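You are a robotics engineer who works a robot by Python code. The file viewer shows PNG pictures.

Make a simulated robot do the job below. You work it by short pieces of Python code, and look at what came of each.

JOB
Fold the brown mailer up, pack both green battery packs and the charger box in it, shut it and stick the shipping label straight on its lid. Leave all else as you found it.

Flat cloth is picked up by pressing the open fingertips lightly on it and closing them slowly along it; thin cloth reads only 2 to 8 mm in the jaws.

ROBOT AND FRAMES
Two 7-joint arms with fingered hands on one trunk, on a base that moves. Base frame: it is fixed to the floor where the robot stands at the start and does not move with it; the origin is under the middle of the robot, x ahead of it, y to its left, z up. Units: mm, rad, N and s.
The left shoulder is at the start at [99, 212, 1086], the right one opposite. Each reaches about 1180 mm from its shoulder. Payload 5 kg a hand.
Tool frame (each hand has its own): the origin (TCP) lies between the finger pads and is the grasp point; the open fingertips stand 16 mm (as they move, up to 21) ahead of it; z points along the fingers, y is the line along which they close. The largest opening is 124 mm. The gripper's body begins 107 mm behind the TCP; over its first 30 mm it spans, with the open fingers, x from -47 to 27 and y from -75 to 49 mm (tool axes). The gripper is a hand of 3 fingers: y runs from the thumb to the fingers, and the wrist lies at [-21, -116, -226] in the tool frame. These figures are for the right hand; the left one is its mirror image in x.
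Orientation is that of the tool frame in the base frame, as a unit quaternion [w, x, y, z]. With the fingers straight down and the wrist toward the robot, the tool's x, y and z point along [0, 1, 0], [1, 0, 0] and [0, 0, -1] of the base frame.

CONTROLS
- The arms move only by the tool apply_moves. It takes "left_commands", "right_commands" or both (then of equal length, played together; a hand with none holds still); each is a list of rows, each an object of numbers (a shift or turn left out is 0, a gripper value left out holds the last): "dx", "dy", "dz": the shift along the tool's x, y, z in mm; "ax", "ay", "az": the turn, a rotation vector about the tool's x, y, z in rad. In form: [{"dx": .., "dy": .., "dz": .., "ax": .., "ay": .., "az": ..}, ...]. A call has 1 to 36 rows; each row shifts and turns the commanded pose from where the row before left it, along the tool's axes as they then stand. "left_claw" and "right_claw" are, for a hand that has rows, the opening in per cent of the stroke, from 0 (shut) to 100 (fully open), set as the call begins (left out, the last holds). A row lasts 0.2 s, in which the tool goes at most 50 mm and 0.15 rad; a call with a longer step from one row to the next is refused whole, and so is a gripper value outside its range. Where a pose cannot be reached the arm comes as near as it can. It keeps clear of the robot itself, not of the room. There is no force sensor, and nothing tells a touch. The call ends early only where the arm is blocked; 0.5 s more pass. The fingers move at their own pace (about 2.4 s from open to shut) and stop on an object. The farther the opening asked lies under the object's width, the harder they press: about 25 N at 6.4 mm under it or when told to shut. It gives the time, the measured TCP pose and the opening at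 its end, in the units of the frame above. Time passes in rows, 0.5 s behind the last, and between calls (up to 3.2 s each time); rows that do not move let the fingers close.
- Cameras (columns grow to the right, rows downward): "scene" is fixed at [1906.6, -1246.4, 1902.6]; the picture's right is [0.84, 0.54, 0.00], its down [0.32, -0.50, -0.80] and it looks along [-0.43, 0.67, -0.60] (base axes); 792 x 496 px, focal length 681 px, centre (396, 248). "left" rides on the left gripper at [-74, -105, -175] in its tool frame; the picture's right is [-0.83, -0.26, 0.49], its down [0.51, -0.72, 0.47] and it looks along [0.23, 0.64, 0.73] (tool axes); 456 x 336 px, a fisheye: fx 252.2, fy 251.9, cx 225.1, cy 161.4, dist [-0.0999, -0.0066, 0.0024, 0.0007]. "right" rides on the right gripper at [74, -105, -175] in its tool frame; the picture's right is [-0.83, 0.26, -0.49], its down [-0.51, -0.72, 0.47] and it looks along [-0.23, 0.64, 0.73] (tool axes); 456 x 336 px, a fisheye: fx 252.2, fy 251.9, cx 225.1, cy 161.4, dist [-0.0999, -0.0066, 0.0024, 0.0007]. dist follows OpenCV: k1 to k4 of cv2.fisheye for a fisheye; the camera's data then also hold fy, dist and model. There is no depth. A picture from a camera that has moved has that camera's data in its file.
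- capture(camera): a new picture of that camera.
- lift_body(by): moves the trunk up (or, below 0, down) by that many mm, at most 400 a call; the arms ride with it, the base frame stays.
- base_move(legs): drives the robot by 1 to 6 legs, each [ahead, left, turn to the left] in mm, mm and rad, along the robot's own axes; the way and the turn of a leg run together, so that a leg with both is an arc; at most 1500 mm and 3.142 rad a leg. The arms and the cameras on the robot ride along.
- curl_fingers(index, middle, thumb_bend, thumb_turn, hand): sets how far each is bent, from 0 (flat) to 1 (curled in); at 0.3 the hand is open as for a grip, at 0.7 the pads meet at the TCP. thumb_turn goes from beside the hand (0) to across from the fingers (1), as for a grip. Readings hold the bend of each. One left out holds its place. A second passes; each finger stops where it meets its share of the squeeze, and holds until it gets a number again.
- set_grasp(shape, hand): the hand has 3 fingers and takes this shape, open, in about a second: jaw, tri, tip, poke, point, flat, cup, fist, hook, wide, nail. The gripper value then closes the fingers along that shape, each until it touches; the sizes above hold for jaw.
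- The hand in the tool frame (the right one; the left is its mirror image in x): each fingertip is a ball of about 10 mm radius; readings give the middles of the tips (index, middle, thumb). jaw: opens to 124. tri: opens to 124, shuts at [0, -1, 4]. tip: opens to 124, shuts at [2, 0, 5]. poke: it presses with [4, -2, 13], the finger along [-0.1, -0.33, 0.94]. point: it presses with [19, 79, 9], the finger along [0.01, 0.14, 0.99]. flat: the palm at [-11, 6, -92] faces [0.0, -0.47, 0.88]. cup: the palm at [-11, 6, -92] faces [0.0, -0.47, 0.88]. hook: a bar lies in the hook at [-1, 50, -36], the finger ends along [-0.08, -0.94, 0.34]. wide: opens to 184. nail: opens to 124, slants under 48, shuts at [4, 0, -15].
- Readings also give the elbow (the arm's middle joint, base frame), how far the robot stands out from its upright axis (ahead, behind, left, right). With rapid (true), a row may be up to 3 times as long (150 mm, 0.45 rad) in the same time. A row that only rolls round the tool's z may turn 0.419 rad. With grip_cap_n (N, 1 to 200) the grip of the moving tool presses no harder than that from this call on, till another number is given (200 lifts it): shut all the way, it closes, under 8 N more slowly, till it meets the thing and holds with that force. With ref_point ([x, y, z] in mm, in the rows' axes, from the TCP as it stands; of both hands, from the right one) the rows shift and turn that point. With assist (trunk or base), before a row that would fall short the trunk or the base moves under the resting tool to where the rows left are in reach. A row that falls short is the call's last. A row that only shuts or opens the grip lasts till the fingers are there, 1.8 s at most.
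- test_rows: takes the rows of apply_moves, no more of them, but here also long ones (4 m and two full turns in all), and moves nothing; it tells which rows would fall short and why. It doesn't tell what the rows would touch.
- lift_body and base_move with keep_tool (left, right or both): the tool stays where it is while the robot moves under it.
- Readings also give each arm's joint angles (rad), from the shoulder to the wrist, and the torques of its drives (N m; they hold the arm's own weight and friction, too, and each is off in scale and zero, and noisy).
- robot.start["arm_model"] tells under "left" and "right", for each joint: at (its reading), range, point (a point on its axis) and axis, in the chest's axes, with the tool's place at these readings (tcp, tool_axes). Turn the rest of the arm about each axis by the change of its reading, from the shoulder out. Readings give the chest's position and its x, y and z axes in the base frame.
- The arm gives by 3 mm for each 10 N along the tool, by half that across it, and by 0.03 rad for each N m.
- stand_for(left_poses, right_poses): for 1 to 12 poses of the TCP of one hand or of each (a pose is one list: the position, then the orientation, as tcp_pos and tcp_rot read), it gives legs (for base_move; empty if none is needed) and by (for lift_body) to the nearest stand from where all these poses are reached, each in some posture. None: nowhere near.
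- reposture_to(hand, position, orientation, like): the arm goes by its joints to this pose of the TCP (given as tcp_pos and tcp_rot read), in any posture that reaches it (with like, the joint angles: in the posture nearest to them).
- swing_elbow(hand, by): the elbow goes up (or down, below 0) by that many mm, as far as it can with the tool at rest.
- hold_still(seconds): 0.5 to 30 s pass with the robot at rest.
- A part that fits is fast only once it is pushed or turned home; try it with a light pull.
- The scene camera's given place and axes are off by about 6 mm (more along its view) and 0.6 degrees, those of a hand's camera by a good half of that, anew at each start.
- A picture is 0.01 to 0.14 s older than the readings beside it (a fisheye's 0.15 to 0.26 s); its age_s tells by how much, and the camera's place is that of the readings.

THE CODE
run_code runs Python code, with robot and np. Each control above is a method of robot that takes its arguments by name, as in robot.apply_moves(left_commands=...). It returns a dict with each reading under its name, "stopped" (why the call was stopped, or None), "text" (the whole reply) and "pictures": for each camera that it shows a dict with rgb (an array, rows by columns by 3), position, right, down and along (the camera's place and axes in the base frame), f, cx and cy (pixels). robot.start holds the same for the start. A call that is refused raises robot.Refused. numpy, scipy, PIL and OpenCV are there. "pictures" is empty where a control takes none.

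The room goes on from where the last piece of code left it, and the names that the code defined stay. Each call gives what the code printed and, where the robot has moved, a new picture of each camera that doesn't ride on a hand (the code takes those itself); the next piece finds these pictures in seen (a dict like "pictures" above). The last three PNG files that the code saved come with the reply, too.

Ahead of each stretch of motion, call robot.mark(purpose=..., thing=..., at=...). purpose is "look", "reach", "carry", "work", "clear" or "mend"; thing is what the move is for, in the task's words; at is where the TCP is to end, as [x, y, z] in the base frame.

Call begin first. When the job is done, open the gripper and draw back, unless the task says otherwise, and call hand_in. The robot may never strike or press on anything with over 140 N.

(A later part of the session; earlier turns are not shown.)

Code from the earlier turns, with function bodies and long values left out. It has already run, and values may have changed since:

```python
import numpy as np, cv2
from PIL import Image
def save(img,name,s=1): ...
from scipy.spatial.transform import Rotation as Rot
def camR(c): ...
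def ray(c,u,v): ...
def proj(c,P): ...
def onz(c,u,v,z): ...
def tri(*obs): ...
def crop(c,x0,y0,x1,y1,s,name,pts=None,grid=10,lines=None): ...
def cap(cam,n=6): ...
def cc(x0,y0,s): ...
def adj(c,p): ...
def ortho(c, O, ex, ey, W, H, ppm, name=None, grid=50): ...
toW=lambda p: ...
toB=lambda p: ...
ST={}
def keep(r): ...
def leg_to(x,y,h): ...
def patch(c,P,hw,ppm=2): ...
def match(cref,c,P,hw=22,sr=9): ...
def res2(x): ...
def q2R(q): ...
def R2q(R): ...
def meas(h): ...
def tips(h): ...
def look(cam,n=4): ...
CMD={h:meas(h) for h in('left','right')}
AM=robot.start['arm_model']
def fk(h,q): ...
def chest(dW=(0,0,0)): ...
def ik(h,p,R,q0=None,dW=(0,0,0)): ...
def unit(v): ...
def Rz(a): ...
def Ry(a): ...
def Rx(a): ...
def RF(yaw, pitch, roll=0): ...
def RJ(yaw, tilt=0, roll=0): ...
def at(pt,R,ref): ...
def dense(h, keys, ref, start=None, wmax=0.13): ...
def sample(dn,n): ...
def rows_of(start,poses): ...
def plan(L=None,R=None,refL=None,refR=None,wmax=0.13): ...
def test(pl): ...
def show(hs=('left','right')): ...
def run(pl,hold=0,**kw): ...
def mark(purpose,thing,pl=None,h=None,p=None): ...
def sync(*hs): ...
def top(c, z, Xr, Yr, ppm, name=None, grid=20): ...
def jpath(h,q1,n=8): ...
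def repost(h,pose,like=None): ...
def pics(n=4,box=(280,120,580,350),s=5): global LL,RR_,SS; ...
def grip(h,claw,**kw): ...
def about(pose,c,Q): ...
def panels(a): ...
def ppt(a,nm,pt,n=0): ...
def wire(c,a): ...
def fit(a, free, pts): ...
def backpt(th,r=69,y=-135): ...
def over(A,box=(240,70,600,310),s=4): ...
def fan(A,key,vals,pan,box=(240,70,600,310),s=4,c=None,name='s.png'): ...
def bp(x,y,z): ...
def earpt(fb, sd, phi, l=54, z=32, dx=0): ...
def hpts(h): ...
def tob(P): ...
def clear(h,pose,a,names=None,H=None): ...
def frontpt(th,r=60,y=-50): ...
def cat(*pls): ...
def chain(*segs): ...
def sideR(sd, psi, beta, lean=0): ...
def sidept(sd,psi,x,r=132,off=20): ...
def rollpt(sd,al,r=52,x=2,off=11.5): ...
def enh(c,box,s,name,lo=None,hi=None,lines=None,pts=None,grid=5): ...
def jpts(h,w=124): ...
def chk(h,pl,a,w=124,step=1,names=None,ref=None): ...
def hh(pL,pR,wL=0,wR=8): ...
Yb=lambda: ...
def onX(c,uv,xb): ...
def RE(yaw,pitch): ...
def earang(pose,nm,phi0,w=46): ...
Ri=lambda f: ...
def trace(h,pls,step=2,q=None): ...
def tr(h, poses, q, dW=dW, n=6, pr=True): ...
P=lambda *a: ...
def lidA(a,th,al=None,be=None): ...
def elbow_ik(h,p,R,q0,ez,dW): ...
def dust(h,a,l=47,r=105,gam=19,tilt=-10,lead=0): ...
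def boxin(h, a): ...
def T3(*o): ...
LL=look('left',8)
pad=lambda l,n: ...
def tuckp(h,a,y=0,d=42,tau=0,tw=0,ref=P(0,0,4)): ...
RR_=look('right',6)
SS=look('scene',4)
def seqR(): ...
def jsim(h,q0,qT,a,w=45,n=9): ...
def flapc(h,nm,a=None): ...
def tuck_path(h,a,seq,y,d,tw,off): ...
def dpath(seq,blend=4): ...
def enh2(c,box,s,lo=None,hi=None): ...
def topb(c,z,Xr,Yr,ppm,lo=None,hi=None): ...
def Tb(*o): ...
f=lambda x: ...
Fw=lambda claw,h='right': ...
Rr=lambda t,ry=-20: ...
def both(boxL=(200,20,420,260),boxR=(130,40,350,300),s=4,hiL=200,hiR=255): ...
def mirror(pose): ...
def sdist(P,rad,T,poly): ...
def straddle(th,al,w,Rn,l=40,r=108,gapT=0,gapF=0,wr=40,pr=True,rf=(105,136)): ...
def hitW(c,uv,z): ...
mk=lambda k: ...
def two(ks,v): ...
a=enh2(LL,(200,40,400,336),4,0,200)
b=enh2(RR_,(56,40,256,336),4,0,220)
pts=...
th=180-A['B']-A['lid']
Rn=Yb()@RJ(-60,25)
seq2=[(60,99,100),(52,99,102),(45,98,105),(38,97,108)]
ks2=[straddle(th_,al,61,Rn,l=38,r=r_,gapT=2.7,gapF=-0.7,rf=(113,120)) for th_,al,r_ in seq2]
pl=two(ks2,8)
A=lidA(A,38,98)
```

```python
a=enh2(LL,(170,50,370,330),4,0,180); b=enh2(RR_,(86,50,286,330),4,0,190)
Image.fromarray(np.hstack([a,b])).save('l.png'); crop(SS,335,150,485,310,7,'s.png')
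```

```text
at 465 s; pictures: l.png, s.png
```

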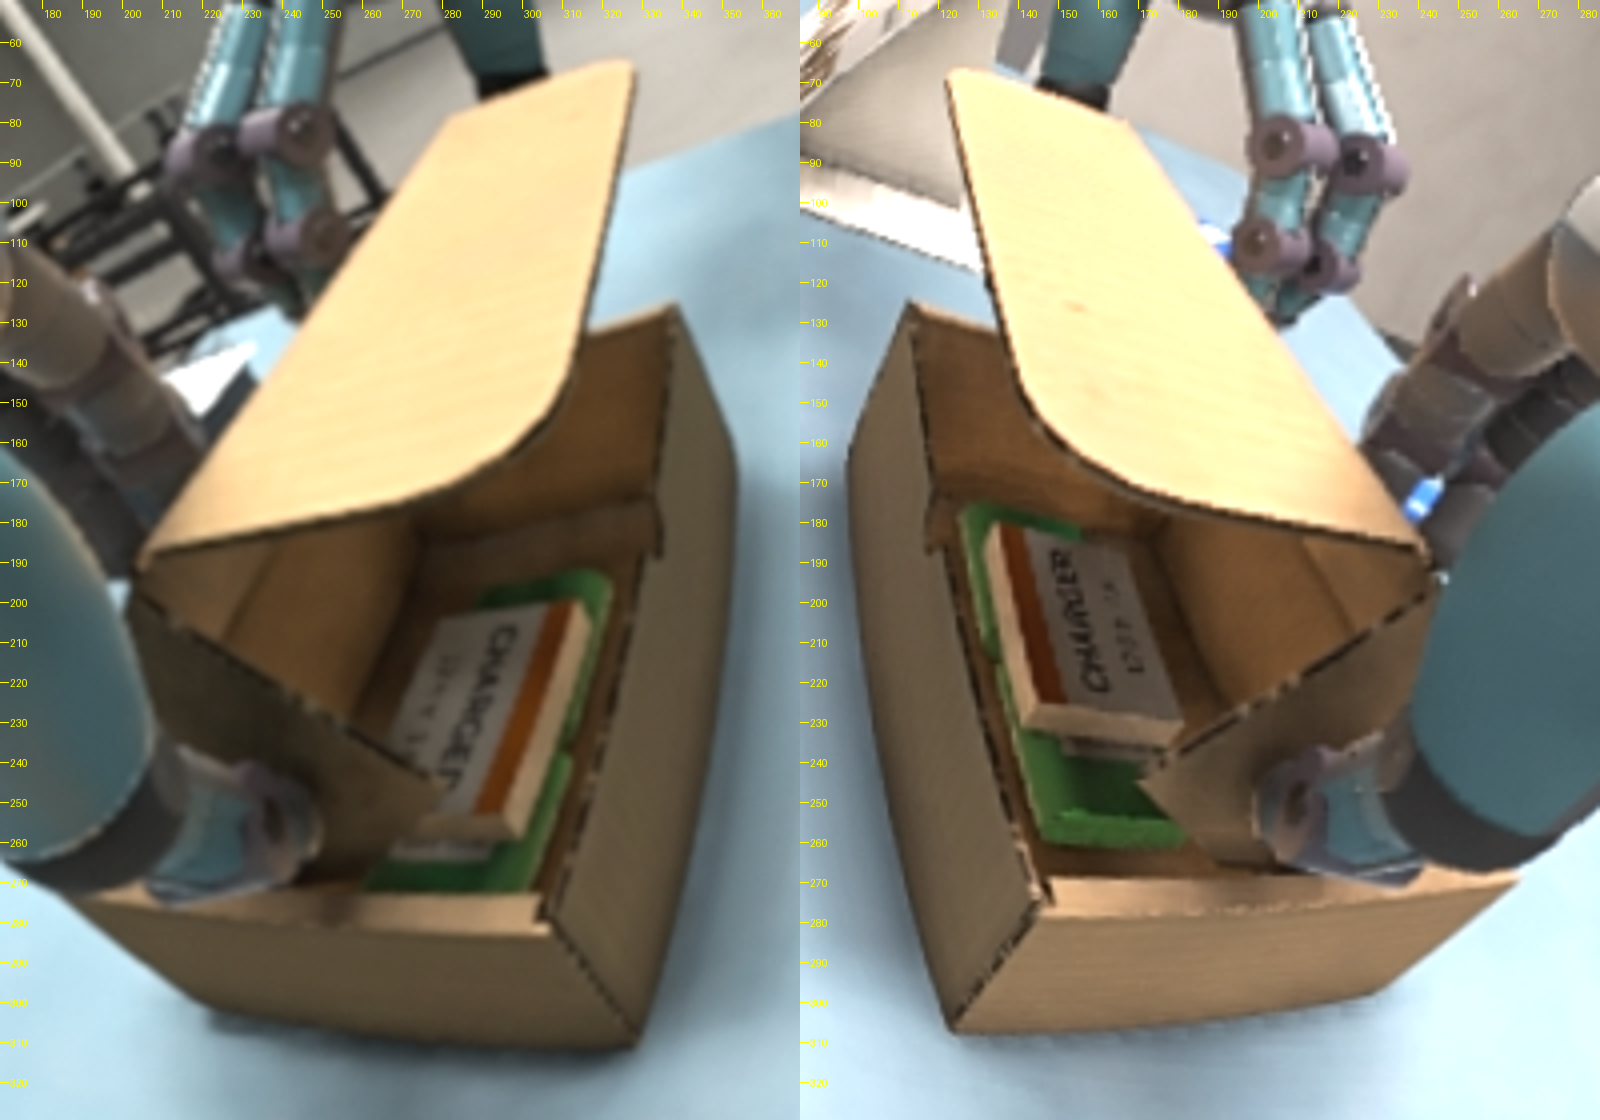

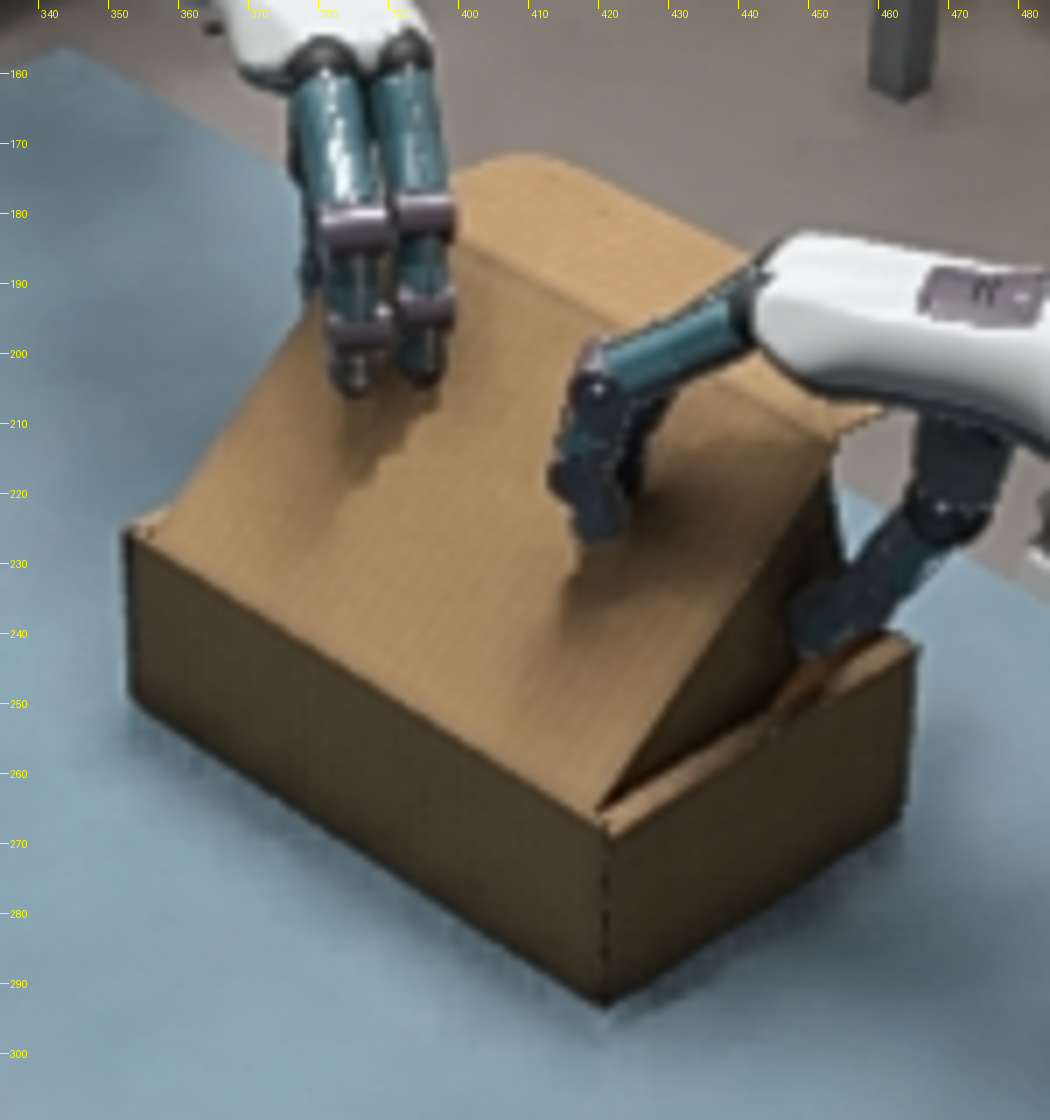

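```python
pts=[(SS,(421,293.5),'base',(76.5,120)),(SS,(353.3,249),'base',(76.5,-120)),(SS,(463.5,266.5),'base',(-76.5,120)),(SS,(454,213),'lid',(149,108.5)),(SS,(421.3,268.5),'OL',(77,-77)),(SS,(465.5,242),'OL',(77,77)),(SS,(352,225.3),'OR',(77,77)),
(LL,(328.5,311),'base',(-76.5,120)),(LL,(306.5,283),'OL',(77,77)),(LL,(338.5,125),'OR',(77,-77)),(LL,(280.5,247),'DL',(69,-119)),(LL,(328,67),'tuck',(70,-89)),(LL,(204.5,189),'tuck',(0,106)),(LL,(281.5,80),'tuck',(0,-106)),
(RR_,(123,307.5),'base',(-76.5,-120)),(RR_,(145.5,279),'OR',(77,-77)),(RR_,(264.5,270),'OR',(77,77)),(RR_,(113,125),'OL',(77,77)),(RR_,(170.5,245),'DR',(69,119)),(RR_,(122.5,68.5),'tuck',(70,89)),(RR_,(242,187),'tuck',(0,-106)),(RR_,(166.5,80.5),'tuck',(0,106))]
A.update(fit(A,['x','y','yaw','lid','DL','DR','tuck'],pts)); th=180-A['B']-A['lid']; print(th)
print(flapc('left','lid'),flapc('right','lid'),flapc('left','DL'),flapc('right','DR'))
for be in (42,60,80,95,105,110):
    for t_ in (41,35,30,25):
        a=lidA(A,t_,88,be); print((be,t_),tob(ppt(a,'tuck',(71,0))).round()[[0,2]],end=' ')
    print()
# dust flap front edge against the tuck flap at over 90 degrees
print(panels(A)['DL'][1])
```

```text
{'x': 120.1, 'y': -9.1, 'yaw': 0.7, 'lid': 49.1, 'DL': 96.1, 'DR': 95.5, 'tuck': 44.0} px 3.8
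40.87543256794366
[[103.5, 49.0, -10.6], [88.5, 61.3, -23.5], [100.7, 116.0, 37.5]] [[107.5, -50.5, -8.3], [91.2, -62.4, -22.0], [104.3, -117.6, 40.6]] [[-4.2, -103.5, 60.3], [-18.3, -88.5, 49.4], [36.4, -100.7, -11.5]] [[-2.7, 107.5, 58.5], [-17.5, 91.2, 48.0], [39.6, 104.3, -12.9]]
(42, 41) [-107.  173.] (42, 35) [-116.  153.] (42, 30) [-122.  136.] (42, 25) [-126.  118.] 
(60, 41) [-103.  151.] (60, 35) [-110.  131.] (60, 30) [-114.  115.] (60, 25) [-117.   98.] 
(80, 41) [-91. 129.] (80, 35) [-96. 111.] (80, 30) [-98.  96.] (80, 25) [-99.  81.] 
(95, 41) [-78. 116.] (95, 35) [-81. 100.] (95, 30) [-83.  86.] (95, 25) [-83.  72.] 
(105, 41) [-67. 110.] (105, 35) [-70.  95.] (105, 30) [-71.  82.] (105, 25) [-71.  69.] 
(110, 41) [-61. 107.] (110, 35) [-64.  93.] (110, 30) [-65.  81.] (110, 25) [-65.  68.] 
[(0, -2), (22, -13), (45, -33), (61, -53), (69, -70), (69, -119), (0, -143)]
at 465 s; pictures: none, as the robot has not moved
```

```python
from scipy.optimize import brentq
def front(th_,be,w,R,y=35,d=46,gap=0):
    a=lidA(A,th_,89,be); T=panels(a)['tuck'][0]; Pj,rad=jpts('left',w)
    tc=T[:3,3]+d*T[:3,0]-(11+gap)*T[:3,2]+Yb()[:,1]*y
    return tc-R@Pj[8],R
def fing(ps,th_,be,w):
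    a=lidA(A,th_,89,be); Tl=panels(a)['lid'][0]; Pj,rad=jpts('left',w); q=(ps[0]+Pj@ps[1].T-Tl[:3,3])@Tl[:3,:3]; return q[[0,4]]
def landR(th_,be,w,yaw,roll=0,y=45,d=46,gF=0):
    t=brentq(lambda t:fing(front(th_,be,w,Yb()@RJ(yaw,t,roll),y,d),th_,be,w)[:,2].max()+10+gF,-20,70); return t
q0=np.array(ST['left_joint angles'])
for w in (44,56):
  for yaw in (-15,-30,-40):
    t1=landR(41,108,w,yaw); t2=landR(25,108,w,yaw)
    R1=Yb()@RJ(yaw,t1); R2=Yb()@RJ(yaw,t2)
    p1=front(41,108,w,R1,45); p2=front(25,108,w,R2,45); p0=front(41,44,w,R1,45,gap=8)
    print(w,yaw,round(t1),round(t2),fing(p1,41,108,w).round().tolist(), hh(p1,meas('right'),w,62), {k:v for k,v in clear('left',p2,lidA(A,25,89,108),['F','OL'],jpts('left',w)).items()})
    tr('left',[meas('left'),p0,p1,p2],q0,(0,0,0))
print(np.array(AM['left']['range']).round(2).tolist())
```

```text
44 -15 31 44 [[126.0, 22.0, -10.0], [121.0, 46.0, -14.0]] (54, 1, 1) {'F': (7, 8), 'OL': (66, 9)}
[ 62.  28. 208.] [ 1.4  1.  -1.8  2.5 -0.2 -1.3  1.6] 5.8 el [-157.  535.  432.] wr [-135.  102.  340.]
[ 81.  29. 154.] [ 1.3  1.  -1.9  2.4 -0.3 -1.2  1.7] 0.0 el [-156.  527.  410.] wr [-121.  102.  289.]
[ 65.  30. 118.] [ 1.1  1.  -1.9  2.3 -0.8 -1.3  1.9] 0.0 el [-176.  523.  360.] wr [-162.  110.  200.]
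Traceback (most recent call last):
  File "code213", line 13, in <module>
    t1=landR(41,108,w,yaw); t2=landR(25,108,w,yaw)
  File "code213", line 9, in landR
    t=brentq(lambda t:fing(front(th_,be,w,Yb()@RJ(yaw,t,roll),y,d),th_,be,w)[:,2].max()+10+gF,-20,70); return t
ValueError: f(a) and f(b) must have different signs
at 465 s; pictures: none, as the robot has not moved
```

```python
def landR(th_,be,w,yaw,roll=0,y=45,d=46,gF=0):
    f=lambda t:fing(front(th_,be,w,Yb()@RJ(yaw,t,roll),y,d),th_,be,w)[:,2].max()+10+gF
    ts=np.arange(-20,70,2.); v=np.array([f(t) for t in ts]); i=np.where((v[:-1]>0)&(v[1:]<=0))[0]
    return brentq(f,ts[i[0]],ts[i[0]+1])
for w in (56,62,70):
  for yaw in (-20,-35,-45):
    try: t1=landR(41,108,w,yaw,y=60); t2=landR(25,108,w,yaw,y=60)
    except Exception as e: print(w,yaw,'no'); continue
    R1=Yb()@RJ(yaw,t1); R2=Yb()@RJ(yaw,t2)
    p1=front(41,108,w,R1,60); p2=front(25,108,w,R2,60); p0=front(41,44,w,R1,60,gap=8)
    print(w,yaw,round(t1),round(t2),fing(p1,41,108,w).round().tolist(), hh(p1,meas('right'),w,62), {k:v for k,v in clear('left',p2,lidA(A,25,89,108),['F','OL'],jpts('left',w)).items()})
    tr('left',[meas('left'),p0,p1,p2],q0,(0,0,0))
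print(np.array(AM['left']['range']).round(2).tolist())
```

```text
56 -20 16 29 [[107.0, 26.0, -10.0], [101.0, 50.0, -16.0]] (54, 1, 1) {'F': (7, 8), 'OL': (52, 8)}
[ 71.  38. 202.] [ 1.8  1.  -2.1  2.5  0.2 -1.1  1.6] 0.0 el [-130.  525.  551.] wr [-85. 115. 388.]
[ 89.  38. 148.] [ 1.7  0.9 -2.2  2.4  0.1 -1.   1.7] 0.0 el [-116.  514.  521.] wr [-66. 115. 334.]
[ 75.  39. 115.] [ 1.5  1.  -2.2  2.4 -0.4 -1.1  1.9] 0.0 el [-136.  524.  455.] wr [-117.  129.  255.]
56 -35 26 35 [[126.0, 13.0, -10.0], [115.0, 33.0, -19.0]] (45, 1, 1) {'F': (7, 8), 'OL': (50, 9)}
[ 64.  31. 209.] [ 1.7  1.1 -2.1  2.5 -0.1 -0.8  1.6] 0.0 el [-188.  566.  518.] wr [-91. 163. 362.]
[ 83.  31. 154.] [ 1.6  1.1 -2.1  2.4 -0.2 -0.7  1.6] 0.0 el [-172.  554.  489.] wr [-72. 163. 307.]
[ 69.  33. 118.] [ 1.4  1.1 -2.   2.3 -0.6 -0.8  1.8] 0.0 el [-197.  561.  437.] wr [-103.  176.  238.]
56 -45 36 39 [[144.0, 9.0, -10.0], [131.0, 27.0, -22.0]] (45, 0, 1) {'F': (7, 8), 'OL': (45, 9)}
[ 58.  29. 214.] [ 1.4  1.2 -1.9  2.4 -0.4 -0.5  1.6] 0.0 el [-247.  592.  469.] wr [-89. 202. 329.]
[ 77.  29. 160.] [ 1.3  1.2 -1.8  2.3 -0.6 -0.4  1.7] 0.0 el [-234.  581.  437.] wr [-70. 203. 275.]
[ 64.  30. 120.] [ 1.1  1.2 -1.7  2.2 -0.9 -0.5  1.9] 0.0 el [-249.  578.  402.] wr [-87. 208. 222.]
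62 -20 10 24 [[98.0, 24.0, -10.0], [92.0, 47.0, -16.0]] (53, 1, 1) {'F': (7, 8), 'OL': (52, 8)}
[ 74.  37. 200.] [ 2.   0.9 -2.2  2.4  0.4 -1.   1.7] 0.0 el [-112.  505.  591.] wr [-64. 108. 401.]
[ 93.  37. 145.] [ 1.9  0.9 -2.3  2.3  0.3 -1.   1.7] 0.0 el [-96. 494. 558.] wr [-45. 108. 346.]
[ 79.  38. 113.] [ 1.6  0.9 -2.2  2.4 -0.2 -1.1  1.9] 0.0 el [-116.  511.  485.] wr [-101.  124.  272.]
62 -35 19 29 [[117.0, 8.0, -10.0], [106.0, 28.0, -19.0]] (36, 1, 1) {'F': (7, 8), 'OL': (52, 9)}
[ 68.  28. 206.] [ 1.9  1.  -2.3  2.4  0.1 -0.8  1.6] 0.0 el [-155.  543.  566.] wr [-71. 149. 381.]
[ 87.  29. 151.] [ 1.8  1.  -2.2  2.3 -0.  -0.7  1.6] 0.0 el [-138.  532.  533.] wr [-52. 150. 326.]
[ 73.  30. 116.] [ 1.5  1.1 -2.2  2.3 -0.5 -0.8  1.8] 0.0 el [-168.  549.  467.] wr [-89. 167. 257.]
62 -45 28 33 [[134.0, 1.0, -10.0], [121.0, 19.0, -22.0]] (36, 0, 1) {'F': (7, 8), 'OL': (48, 9)}
[ 62.  25. 211.] [ 1.8  1.2 -2.2  2.4 -0.1 -0.5  1.5] 0.0 el [-201.  574.  526.] wr [-72. 185. 357.]
[ 81.  25. 157.] [ 1.6  1.1 -2.1  2.3 -0.3 -0.5  1.6] 0.0 el [-186.  563.  492.] wr [-53. 186. 302.]
[ 68.  27. 119.] [ 1.4  1.1 -2.   2.3 -0.6 -0.5  1.8] 0.0 el [-210.  569.  440.] wr [-75. 196. 244.]
70 -20 5 19 [[87.0, 21.0, -10.0], [81.0, 44.0, -16.0]] (52, 1, 0) {'F': (7, 8), 'OL': (52, 8)}
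[ 79.  35. 196.] [ 2.1  0.8 -2.3  2.4  0.5 -0.9  1.7] 0.0 el [-95. 478. 635.] wr [-41. 100. 411.]
[ 97.  35. 141.] [ 2.   0.8 -2.4  2.3  0.4 -0.9  1.7] 0.0 el [-76. 468. 598.] wr [-22. 100. 357.]
[ 84.  36. 111.] [ 1.7  0.9 -2.3  2.3 -0.1 -1.1  1.9] 0.0 el [-95. 494. 518.] wr [-81. 117. 287.]
70 -35 13 23 [[106.0, 2.0, -10.0], [95.0, 22.0, -19.0]] (29, 1, 1) {'F': (7, 8), 'OL': (52, 8)}
[ 72.  25. 202.] [ 2.1  0.9 -2.4  2.4  0.3 -0.7  1.6] 0.0 el [-124.  509.  621.] wr [-50. 135. 397.]
[ 91.  26. 148.] [ 1.9  0.9 -2.4  2.3  0.2 -0.7  1.6] 0.0 el [-105.  500.  582.] wr [-31. 135. 342.]
[ 78.  27. 114.] [ 1.7  1.  -2.3  2.3 -0.3 -0.8  1.8] 0.0 el [-137.  531.  501.] wr [-72. 155. 275.]
70 -45 20 27 [[123.0, -7.0, -10.0], [110.0, 11.0, -22.0]] (24, 1, 1) {'F': (7, 8), 'OL': (50, 9)}
[ 66.  21. 208.] [ 2.   1.  -2.4  2.4  0.1 -0.5  1.6] 0.0 el [-158.  542.  589.] wr [-52. 167. 379.]
[ 85.  21. 153.] [ 1.9  1.  -2.3  2.3 -0.1 -0.5  1.6] 0.0 el [-141.  534.  548.] wr [-34. 167. 325.]
[ 72.  23. 117.] [ 1.6  1.1 -2.1  2.3 -0.4 -0.5  1.7] 0.0 el [-173.  554.  478.] wr [-61. 183. 264.]
[[-1.15, 2.97], [-0.4, 2.57], [-2.57, 2.57], [0.03, 2.51], [-2.86, 2.86], [-2.01, 2.01], [-3.0, 3.0]]
at 465 s; pictures: none, as the robot has not moved
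```

```python
yaw=-38; YT=65
t1=landR(41,108,62,yaw,y=YT,gF=1); R1=Yb()@RJ(yaw,t1); print(t1)
offL=P(-3.5,-4,2)
p0=front(41,44,62,R1,YT,gap=9)
c0=CMD['left'][0]
kl=[(c0+Yb()@P(-1,9,6),None,7),(bp(-18,104,180)-offL,Yb()@RJ(-54,27),22),(bp(-42,84,216)-offL,Yb()@RJ(-45,24),24),(p0[0]-offL+P(0,4,3),R1,18)]
# right hand: turn about the index tip so the thumb leaves the flap
IXR=P(9,41,4.5); pi=CMD['right'][0]+CMD['right'][1]@IXR; ax=panels(A)['lid'][0][:3,0]
for sg in (1,-1):
    Rt=Rot.from_rotvec(sg*np.radians(11)*ax).as_matrix()@CMD['right'][1]; print(sg,tob(pi+Rt@(P(0,-41,2)-IXR)).round())
    if tob(pi+Rt@(P(0,-41,2)-IXR))[1]<-120: RtR=Rt
plL=plan(L=kl); plR=plan(R=[(pi,RtR,5)],refR=IXR,wmax=0.07)
n=len(plL['left']); pl={'left':plL['left'],'right':pad(plR['right'],n)}
print(len(pl['right']),n)
chk('left',{'left':[(p+offL,R) for p,R in pl['left']]},A,62); print([hh(a,b,62,62)[0] for a,b in zip(pl['left'],pl['right'])]); test(pl)
```

```text
22.745557951799697
1 [ -18. -126.  123.]
-1 [ -35. -108.  104.]
8 8
[ -7.  92. 140.] [('lid', 2, 0), ('DL', 6, 8), ('tuck', 27, 1)] low 108
[ -9.  98. 149.] [('lid', 8, 0), ('DL', 11, 8), ('tuck', 29, 0)] low 118
[-14. 103. 169.] [('DL', 14, 8), ('lid', 18, 8), ('tuck', 25, 8)] low 139
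[-22. 103. 190.] [('lid', 13, 8), ('DL', 14, 8), ('tuck', 14, 8)] low 160
[-34.  94. 208.] [('tuck', 11, 8), ('lid', 18, 8), ('DL', 24, 8)] low 179
[-45.  79. 216.] [('tuck', 15, 8), ('lid', 31, 8), ('DL', 37, 8)] low 188
[-51.  63. 215.] [('tuck', 15, 8), ('lid', 37, 8), ('DL', 47, 8)] low 187
[-54.  46. 212.] [('tuck', 12, 8), ('lid', 40, 0), ('DL', 58, 8)] low 184
[90, 95, 98, 99, 92, 80, 66, 51]
8 rows: every row is in reach
left fingertips at the last pose, as now bent (base frame): [[1235.0, -42.0, 1072.0], [1250.0, -61.0, 1072.0], [1299.0, -1.0, 1041.0]]
right fingertips at the last pose, as now bent (base frame): [[1164.0, -58.0, 1003.0], [1149.0, -77.0, 1003.0], [1096.0, -20.0, 973.0]]
at 465 s; pictures: scene
```

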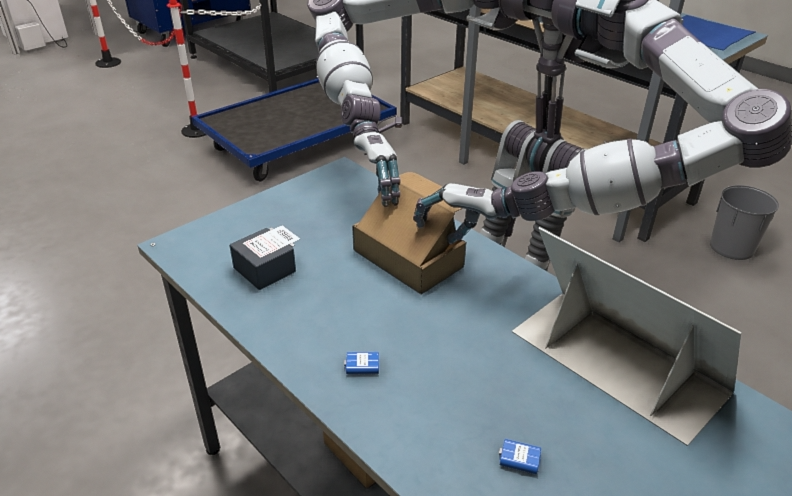

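```python
mark('reach','tuck flap of the mailer',pl,'left')
run(pl)
print(tob(tips('left')).round(1),tob(tips('right')).round(1))
pics(); A.update(DL=88,DR=88); over(A,(325,140,495,310),6)
```

```text
t 467.4 rows 8
left tcp [ 63.2  36.8 210.5] off [-6.1 -3.6  0.5] rot mrad [ 0.   3.2 -0.5] ref off [-6.1 -3.6  0.5] w 60.7 [0.5, 0.5, 0.5, 1.0]
   tips [[88.6, 6.8, 221.2], [103.2, 25.9, 221.0], [34.0, 59.3, 192.2]] elbow [-185.  567.  546.] q [1.868, 1.115, -2.215, 2.438, 0.054, -0.674, 1.508]
right tcp [ 116.2 -101.3  143.9] off [ 0.1 -0.9  3.6] rot mrad [ 3.6  2.8 -1.1] ref off [ 0.1 -0.9  3.6] w 60.7 [0.51, 0.5, 0.5, 1.0]
   tips [[122.7, -62.1, 153.5], [145.1, -70.1, 155.2], [103.3, -136.4, 126.1]] elbow [-122. -630.  522.] q [1.73, 0.892, -2.119, 2.042, 1.042, -0.075, 0.239]
[[-31.3  16.3 221.2]
 [-16.4  35.3 221. ]
 [-85.3  69.5 192.2]] [[   2.   -53.   153.5]
 [  24.3  -61.2  155.2]
 [ -18.3 -127.1  126.1]]
at 467 s; pictures: scene, s.png, l.png
```

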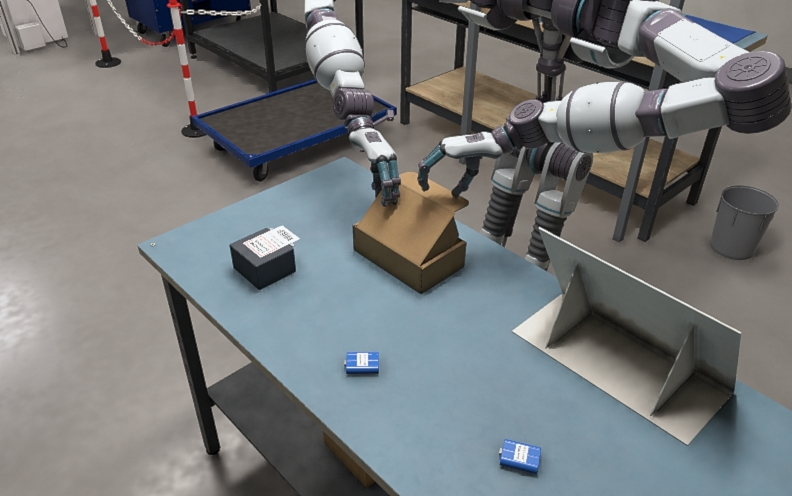

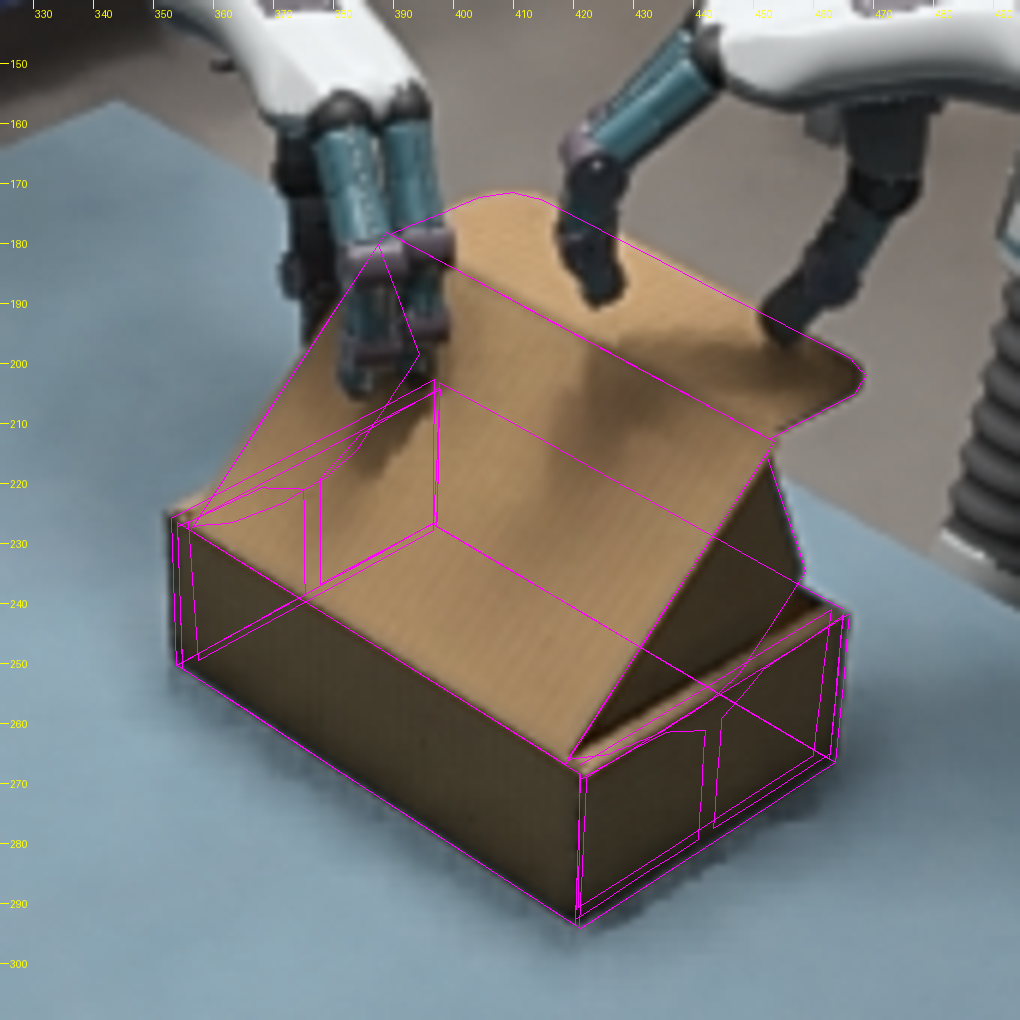

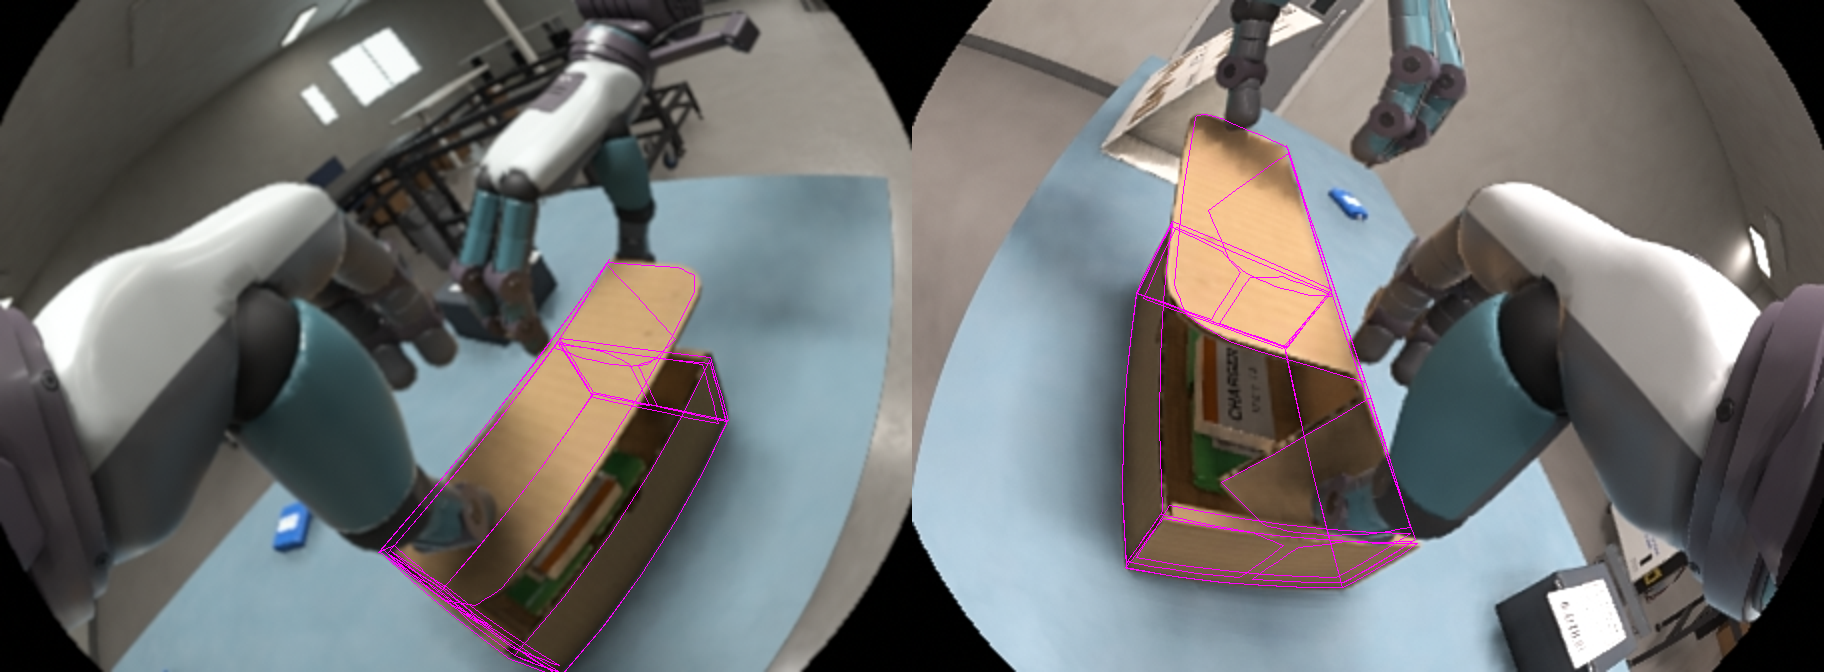

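```python
offL=P(-6,-3.6,0.8); YT=58
ks=[front(41,be,62,R1,YT,d=d_) for be,d_ in ((46,46),(60,46),(75,46),(88,46),(99,46),(108,46))]
pl=plan(L=[(p-offL,R,8) for p,R in ks]); print([hh(a,CMD['right'],62,62)[0] for a in pl['left']])
mark('work','tuck flap of the mailer',pl,'left')
run(pl)
print(tob(tips('left')).round(1),tob(tips('right')).round(1))
pics(); A.update(tuck=108); over(A,(325,140,495,310),6)
```

```text
[44, 39, 39, 39, 37, 36, 35, 36, 35]
t 469.6 rows 9
left tcp [ 87.1  25.6 153.6] off [-3.7 -3.6  1. ] rot mrad [2.4 5.1 0.5] ref off [-3.7 -3.6  1. ] w 61.2 [0.5, 0.5, 0.5, 1.0]
   tips [[112.5, -4.4, 164.2], [127.1, 14.7, 164.0], [57.8, 48.1, 135.4]] elbow [-157.  547.  512.] q [1.71, 1.044, -2.166, 2.327, -0.075, -0.663, 1.581]
[[ -7.5   4.8 164.2]
 [  7.3  23.8 164. ]
 [-61.6  58.  135.4]] [[   2.5  -52.5  153.2]
 [  24.8  -60.7  154.9]
 [ -17.7 -126.7  126. ]]
at 470 s; pictures: scene, s.png, l.png
```

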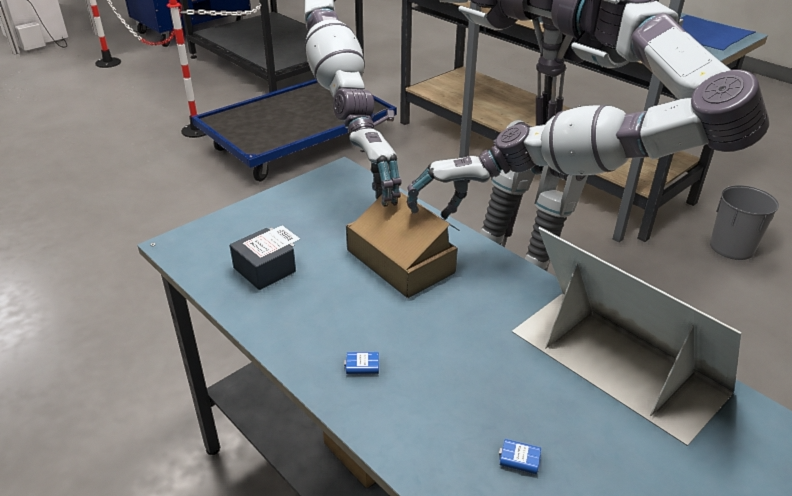

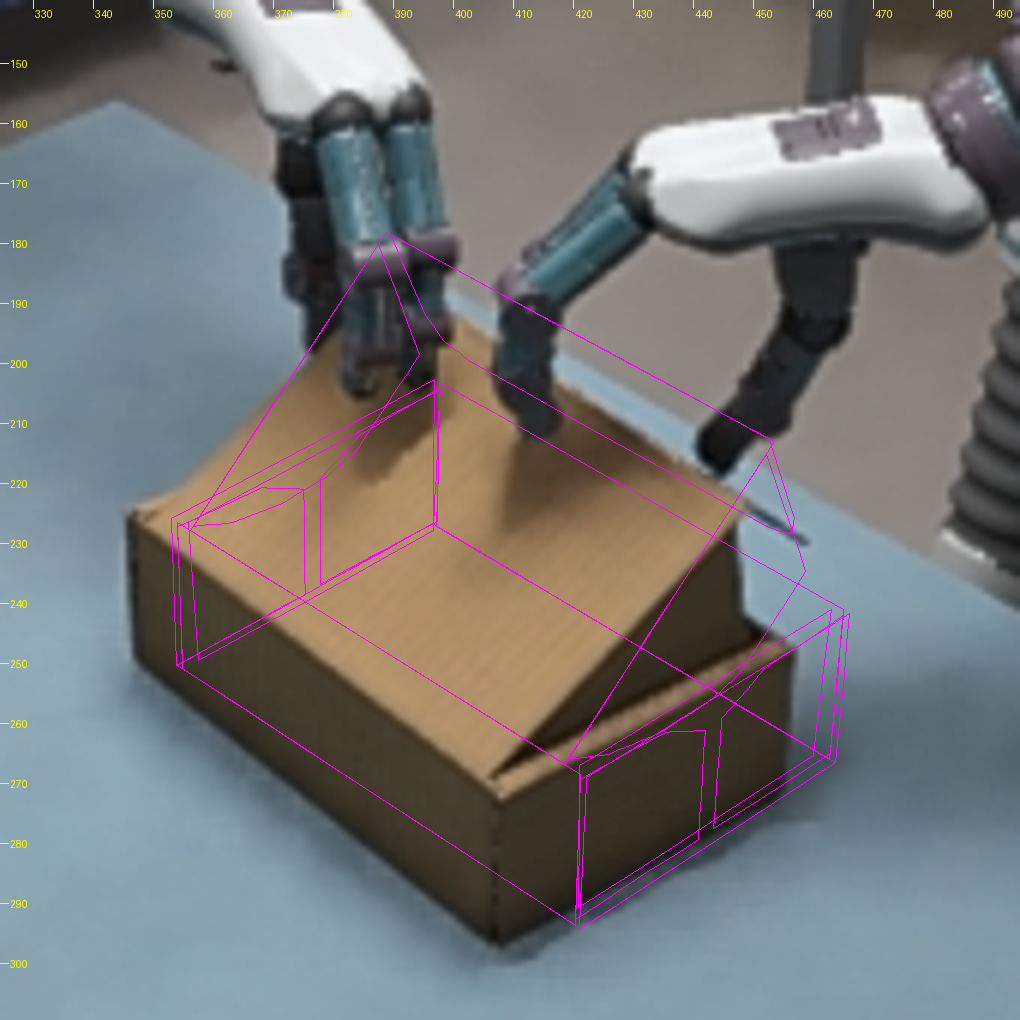

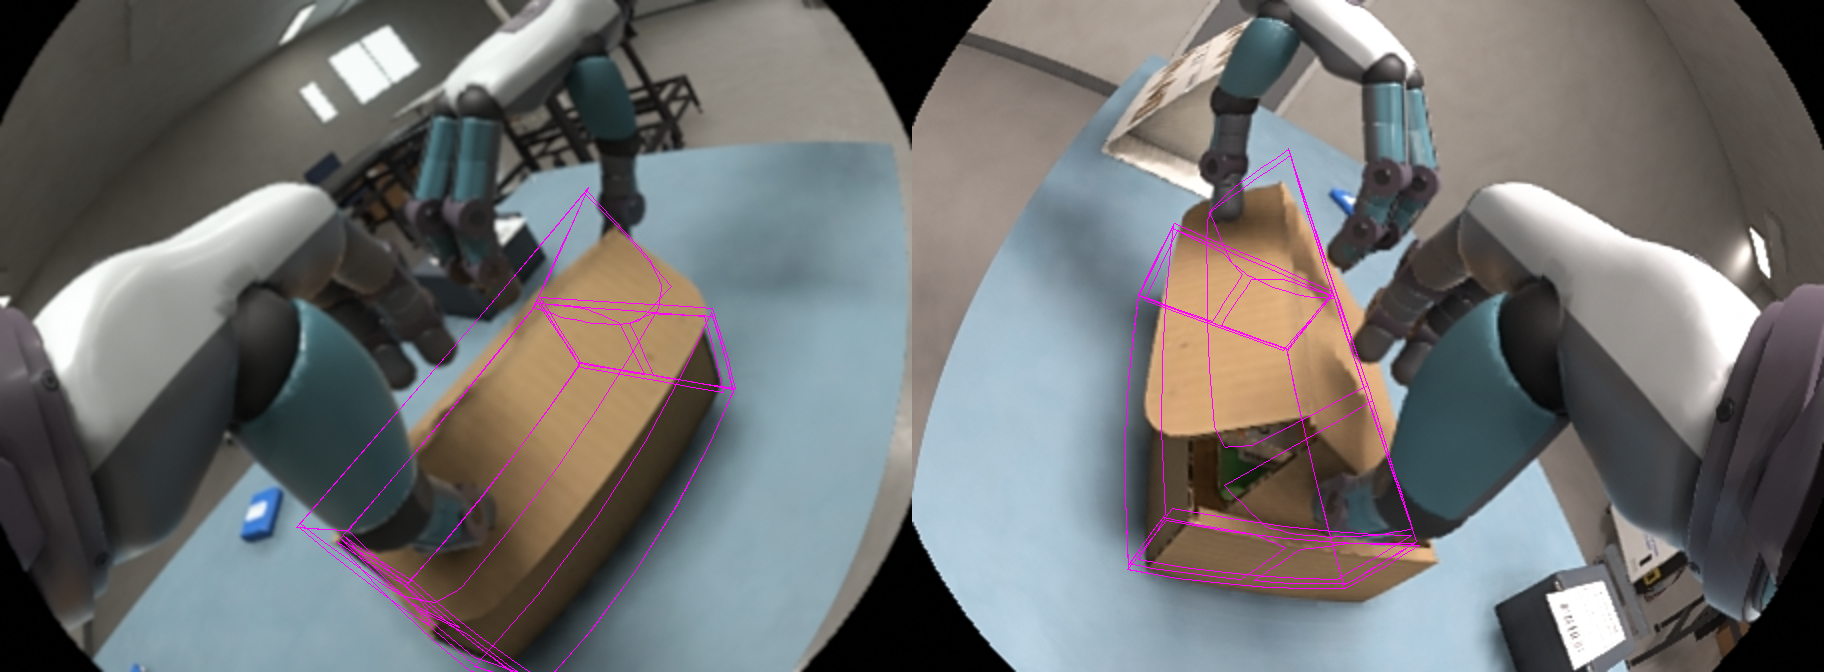

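```python
a=enh2(LL,(160,90,380,336),4,0,220); b=enh2(RR_,(86,70,286,316),4,0,230)
Image.fromarray(np.hstack([a,b])).save('l.png'); crop(SS,335,170,485,310,7,'s.png')
```

```text
at 470 s; pictures: l.png, s.png
```

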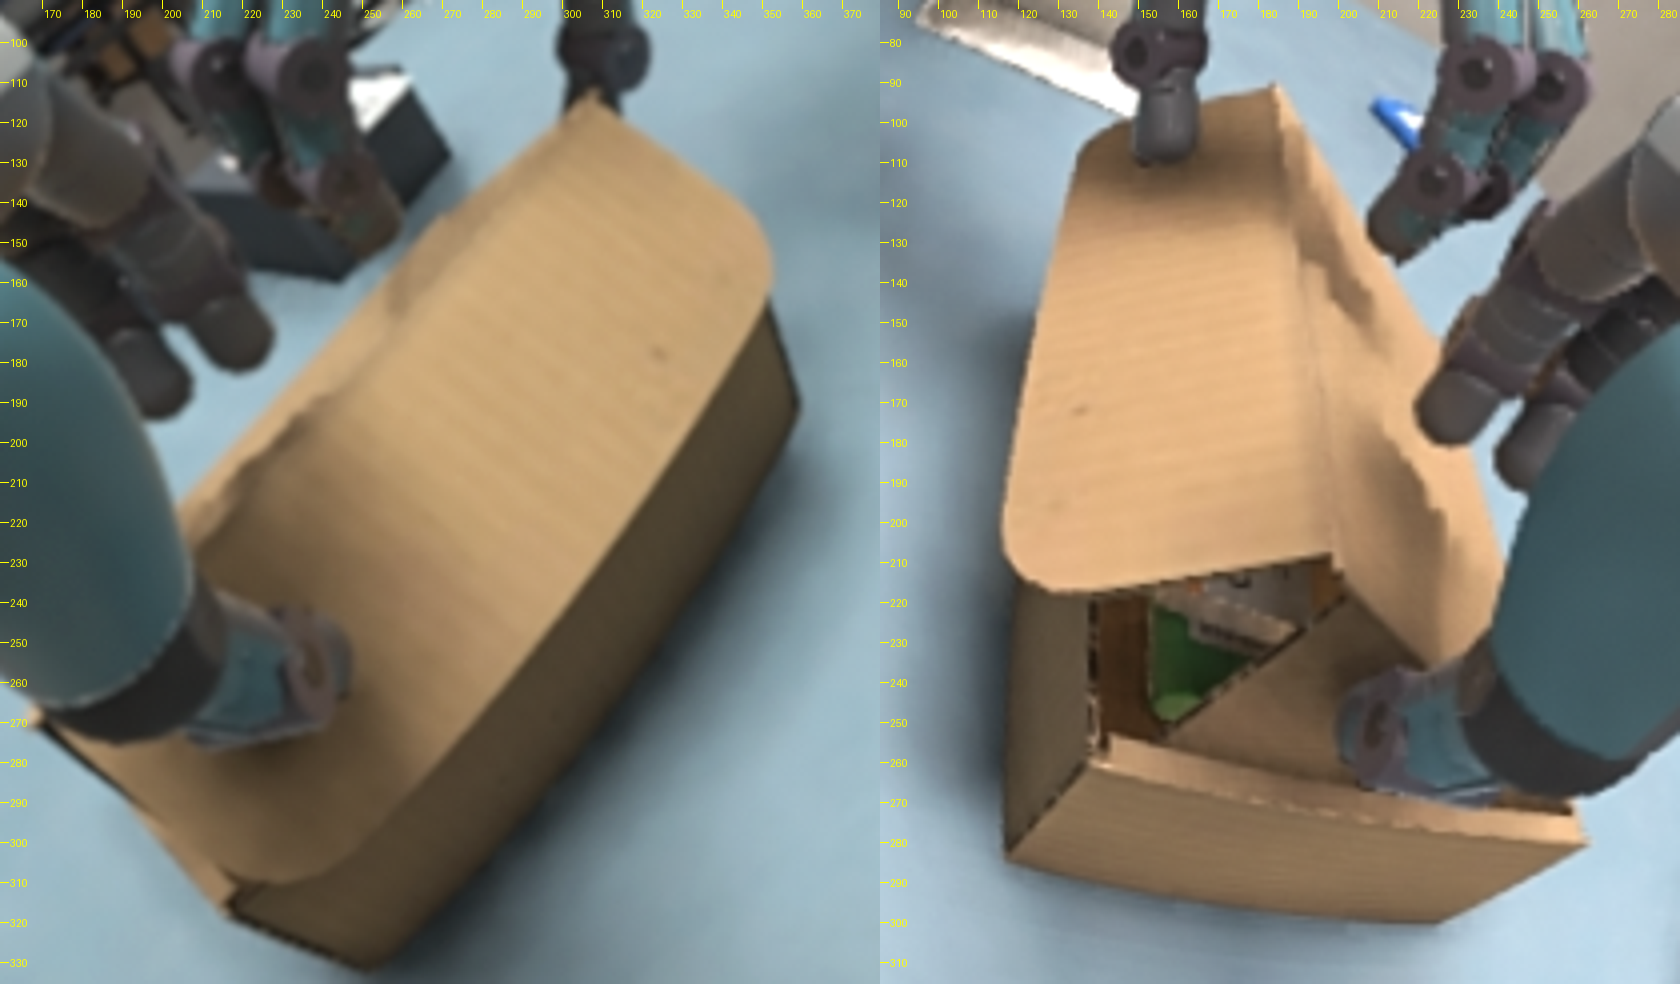

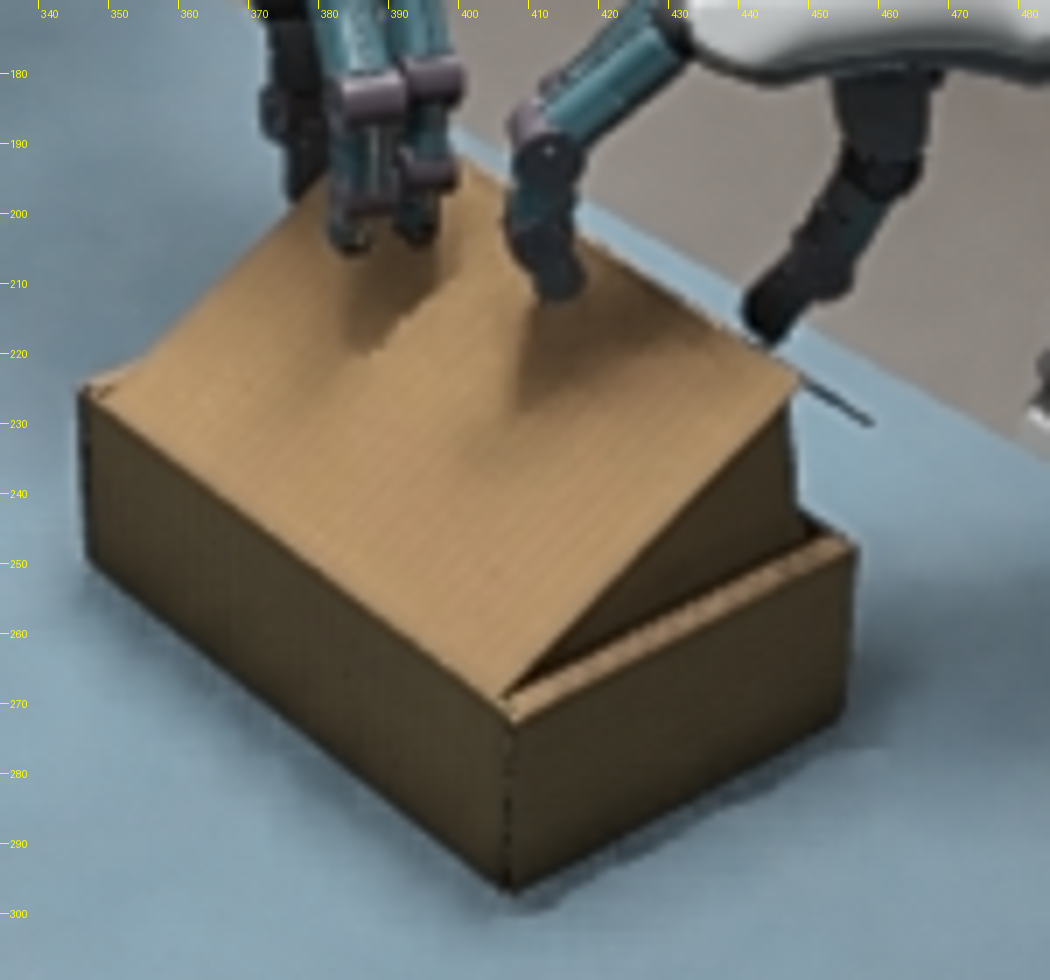

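```python
pts=[(SS,(407.3,297),'base',(76.5,120)),(SS,(347,249.3),'base',(76.5,-120)),(SS,(455,271.5),'base',(-76.5,120)),(SS,(449,224),'lid',(149,108.5)),(SS,(407.7,273),'OL',(77,-77)),(SS,(457,248),'OL',(77,77)),(SS,(346,225.3),'OR',(77,77)),
(LL,(252,333),'base',(-76.5,120)),(LL,(216,319),'OL',(77,77)),(LL,(360,190),'base',(-76.5,-120)),(LL,(308,111.5),'lid',(149,-108.5)),(LL,(351,152),'tuck',(67,-97)),
(RR_,(117,284.5),'base',(-76.5,-120)),(RR_,(225,300),'base',(76.5,-120)),(RR_,(138,261),'OR',(77,-77)),(RR_,(262.5,280.5),'OR',(77,77)),(RR_,(198.5,207.5),'tuck',(0,-106)),(RR_,(184.5,91),'lid',(149,108.5)),(RR_,(119,211),'tuck',(67,-97)),(RR_,(136,106),'tuck',(67,97))]
A.update(fit(A,['x','y','yaw','lid','tuck'],pts)); th=180-A['B']-A['lid']; print(th)
print(flapc('left','lid'),flapc('right','lid'),flapc('left','tuck'))
print(tob(tips('left')).round(1),tob(tips('right')).round(1),tob(ppt(A,'tuck',(71,0))).round(1))
over(A,(325,140,495,310),6)
```

```text
{'x': 141.2, 'y': -14.2, 'yaw': -4.3, 'lid': 61.1, 'tuck': 68.7} px 4.0
28.854980285922473
[[135.2, 7.6, -26.1], [123.6, 27.8, -32.4], [172.6, 55.9, 27.2]] [[116.8, -48.6, -23.7], [97.6, -54.9, -36.3], [115.7, -124.3, 6.7]] [[-29.4, 7.6, 3.4], [-39.4, 27.8, 11.9], [33.9, 55.9, -12.1]]
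[[-29.3   7.6 164.2]
 [-16.2  27.8 164. ]
 [-87.8  55.9 135.4]] [[ -14.4  -48.6  153.2]
 [   8.5  -54.9  154.9]
 [ -28.1 -124.3  126. ]] [-108.5    0.   102.4]
at 470 s; pictures: s.png, l.png
```

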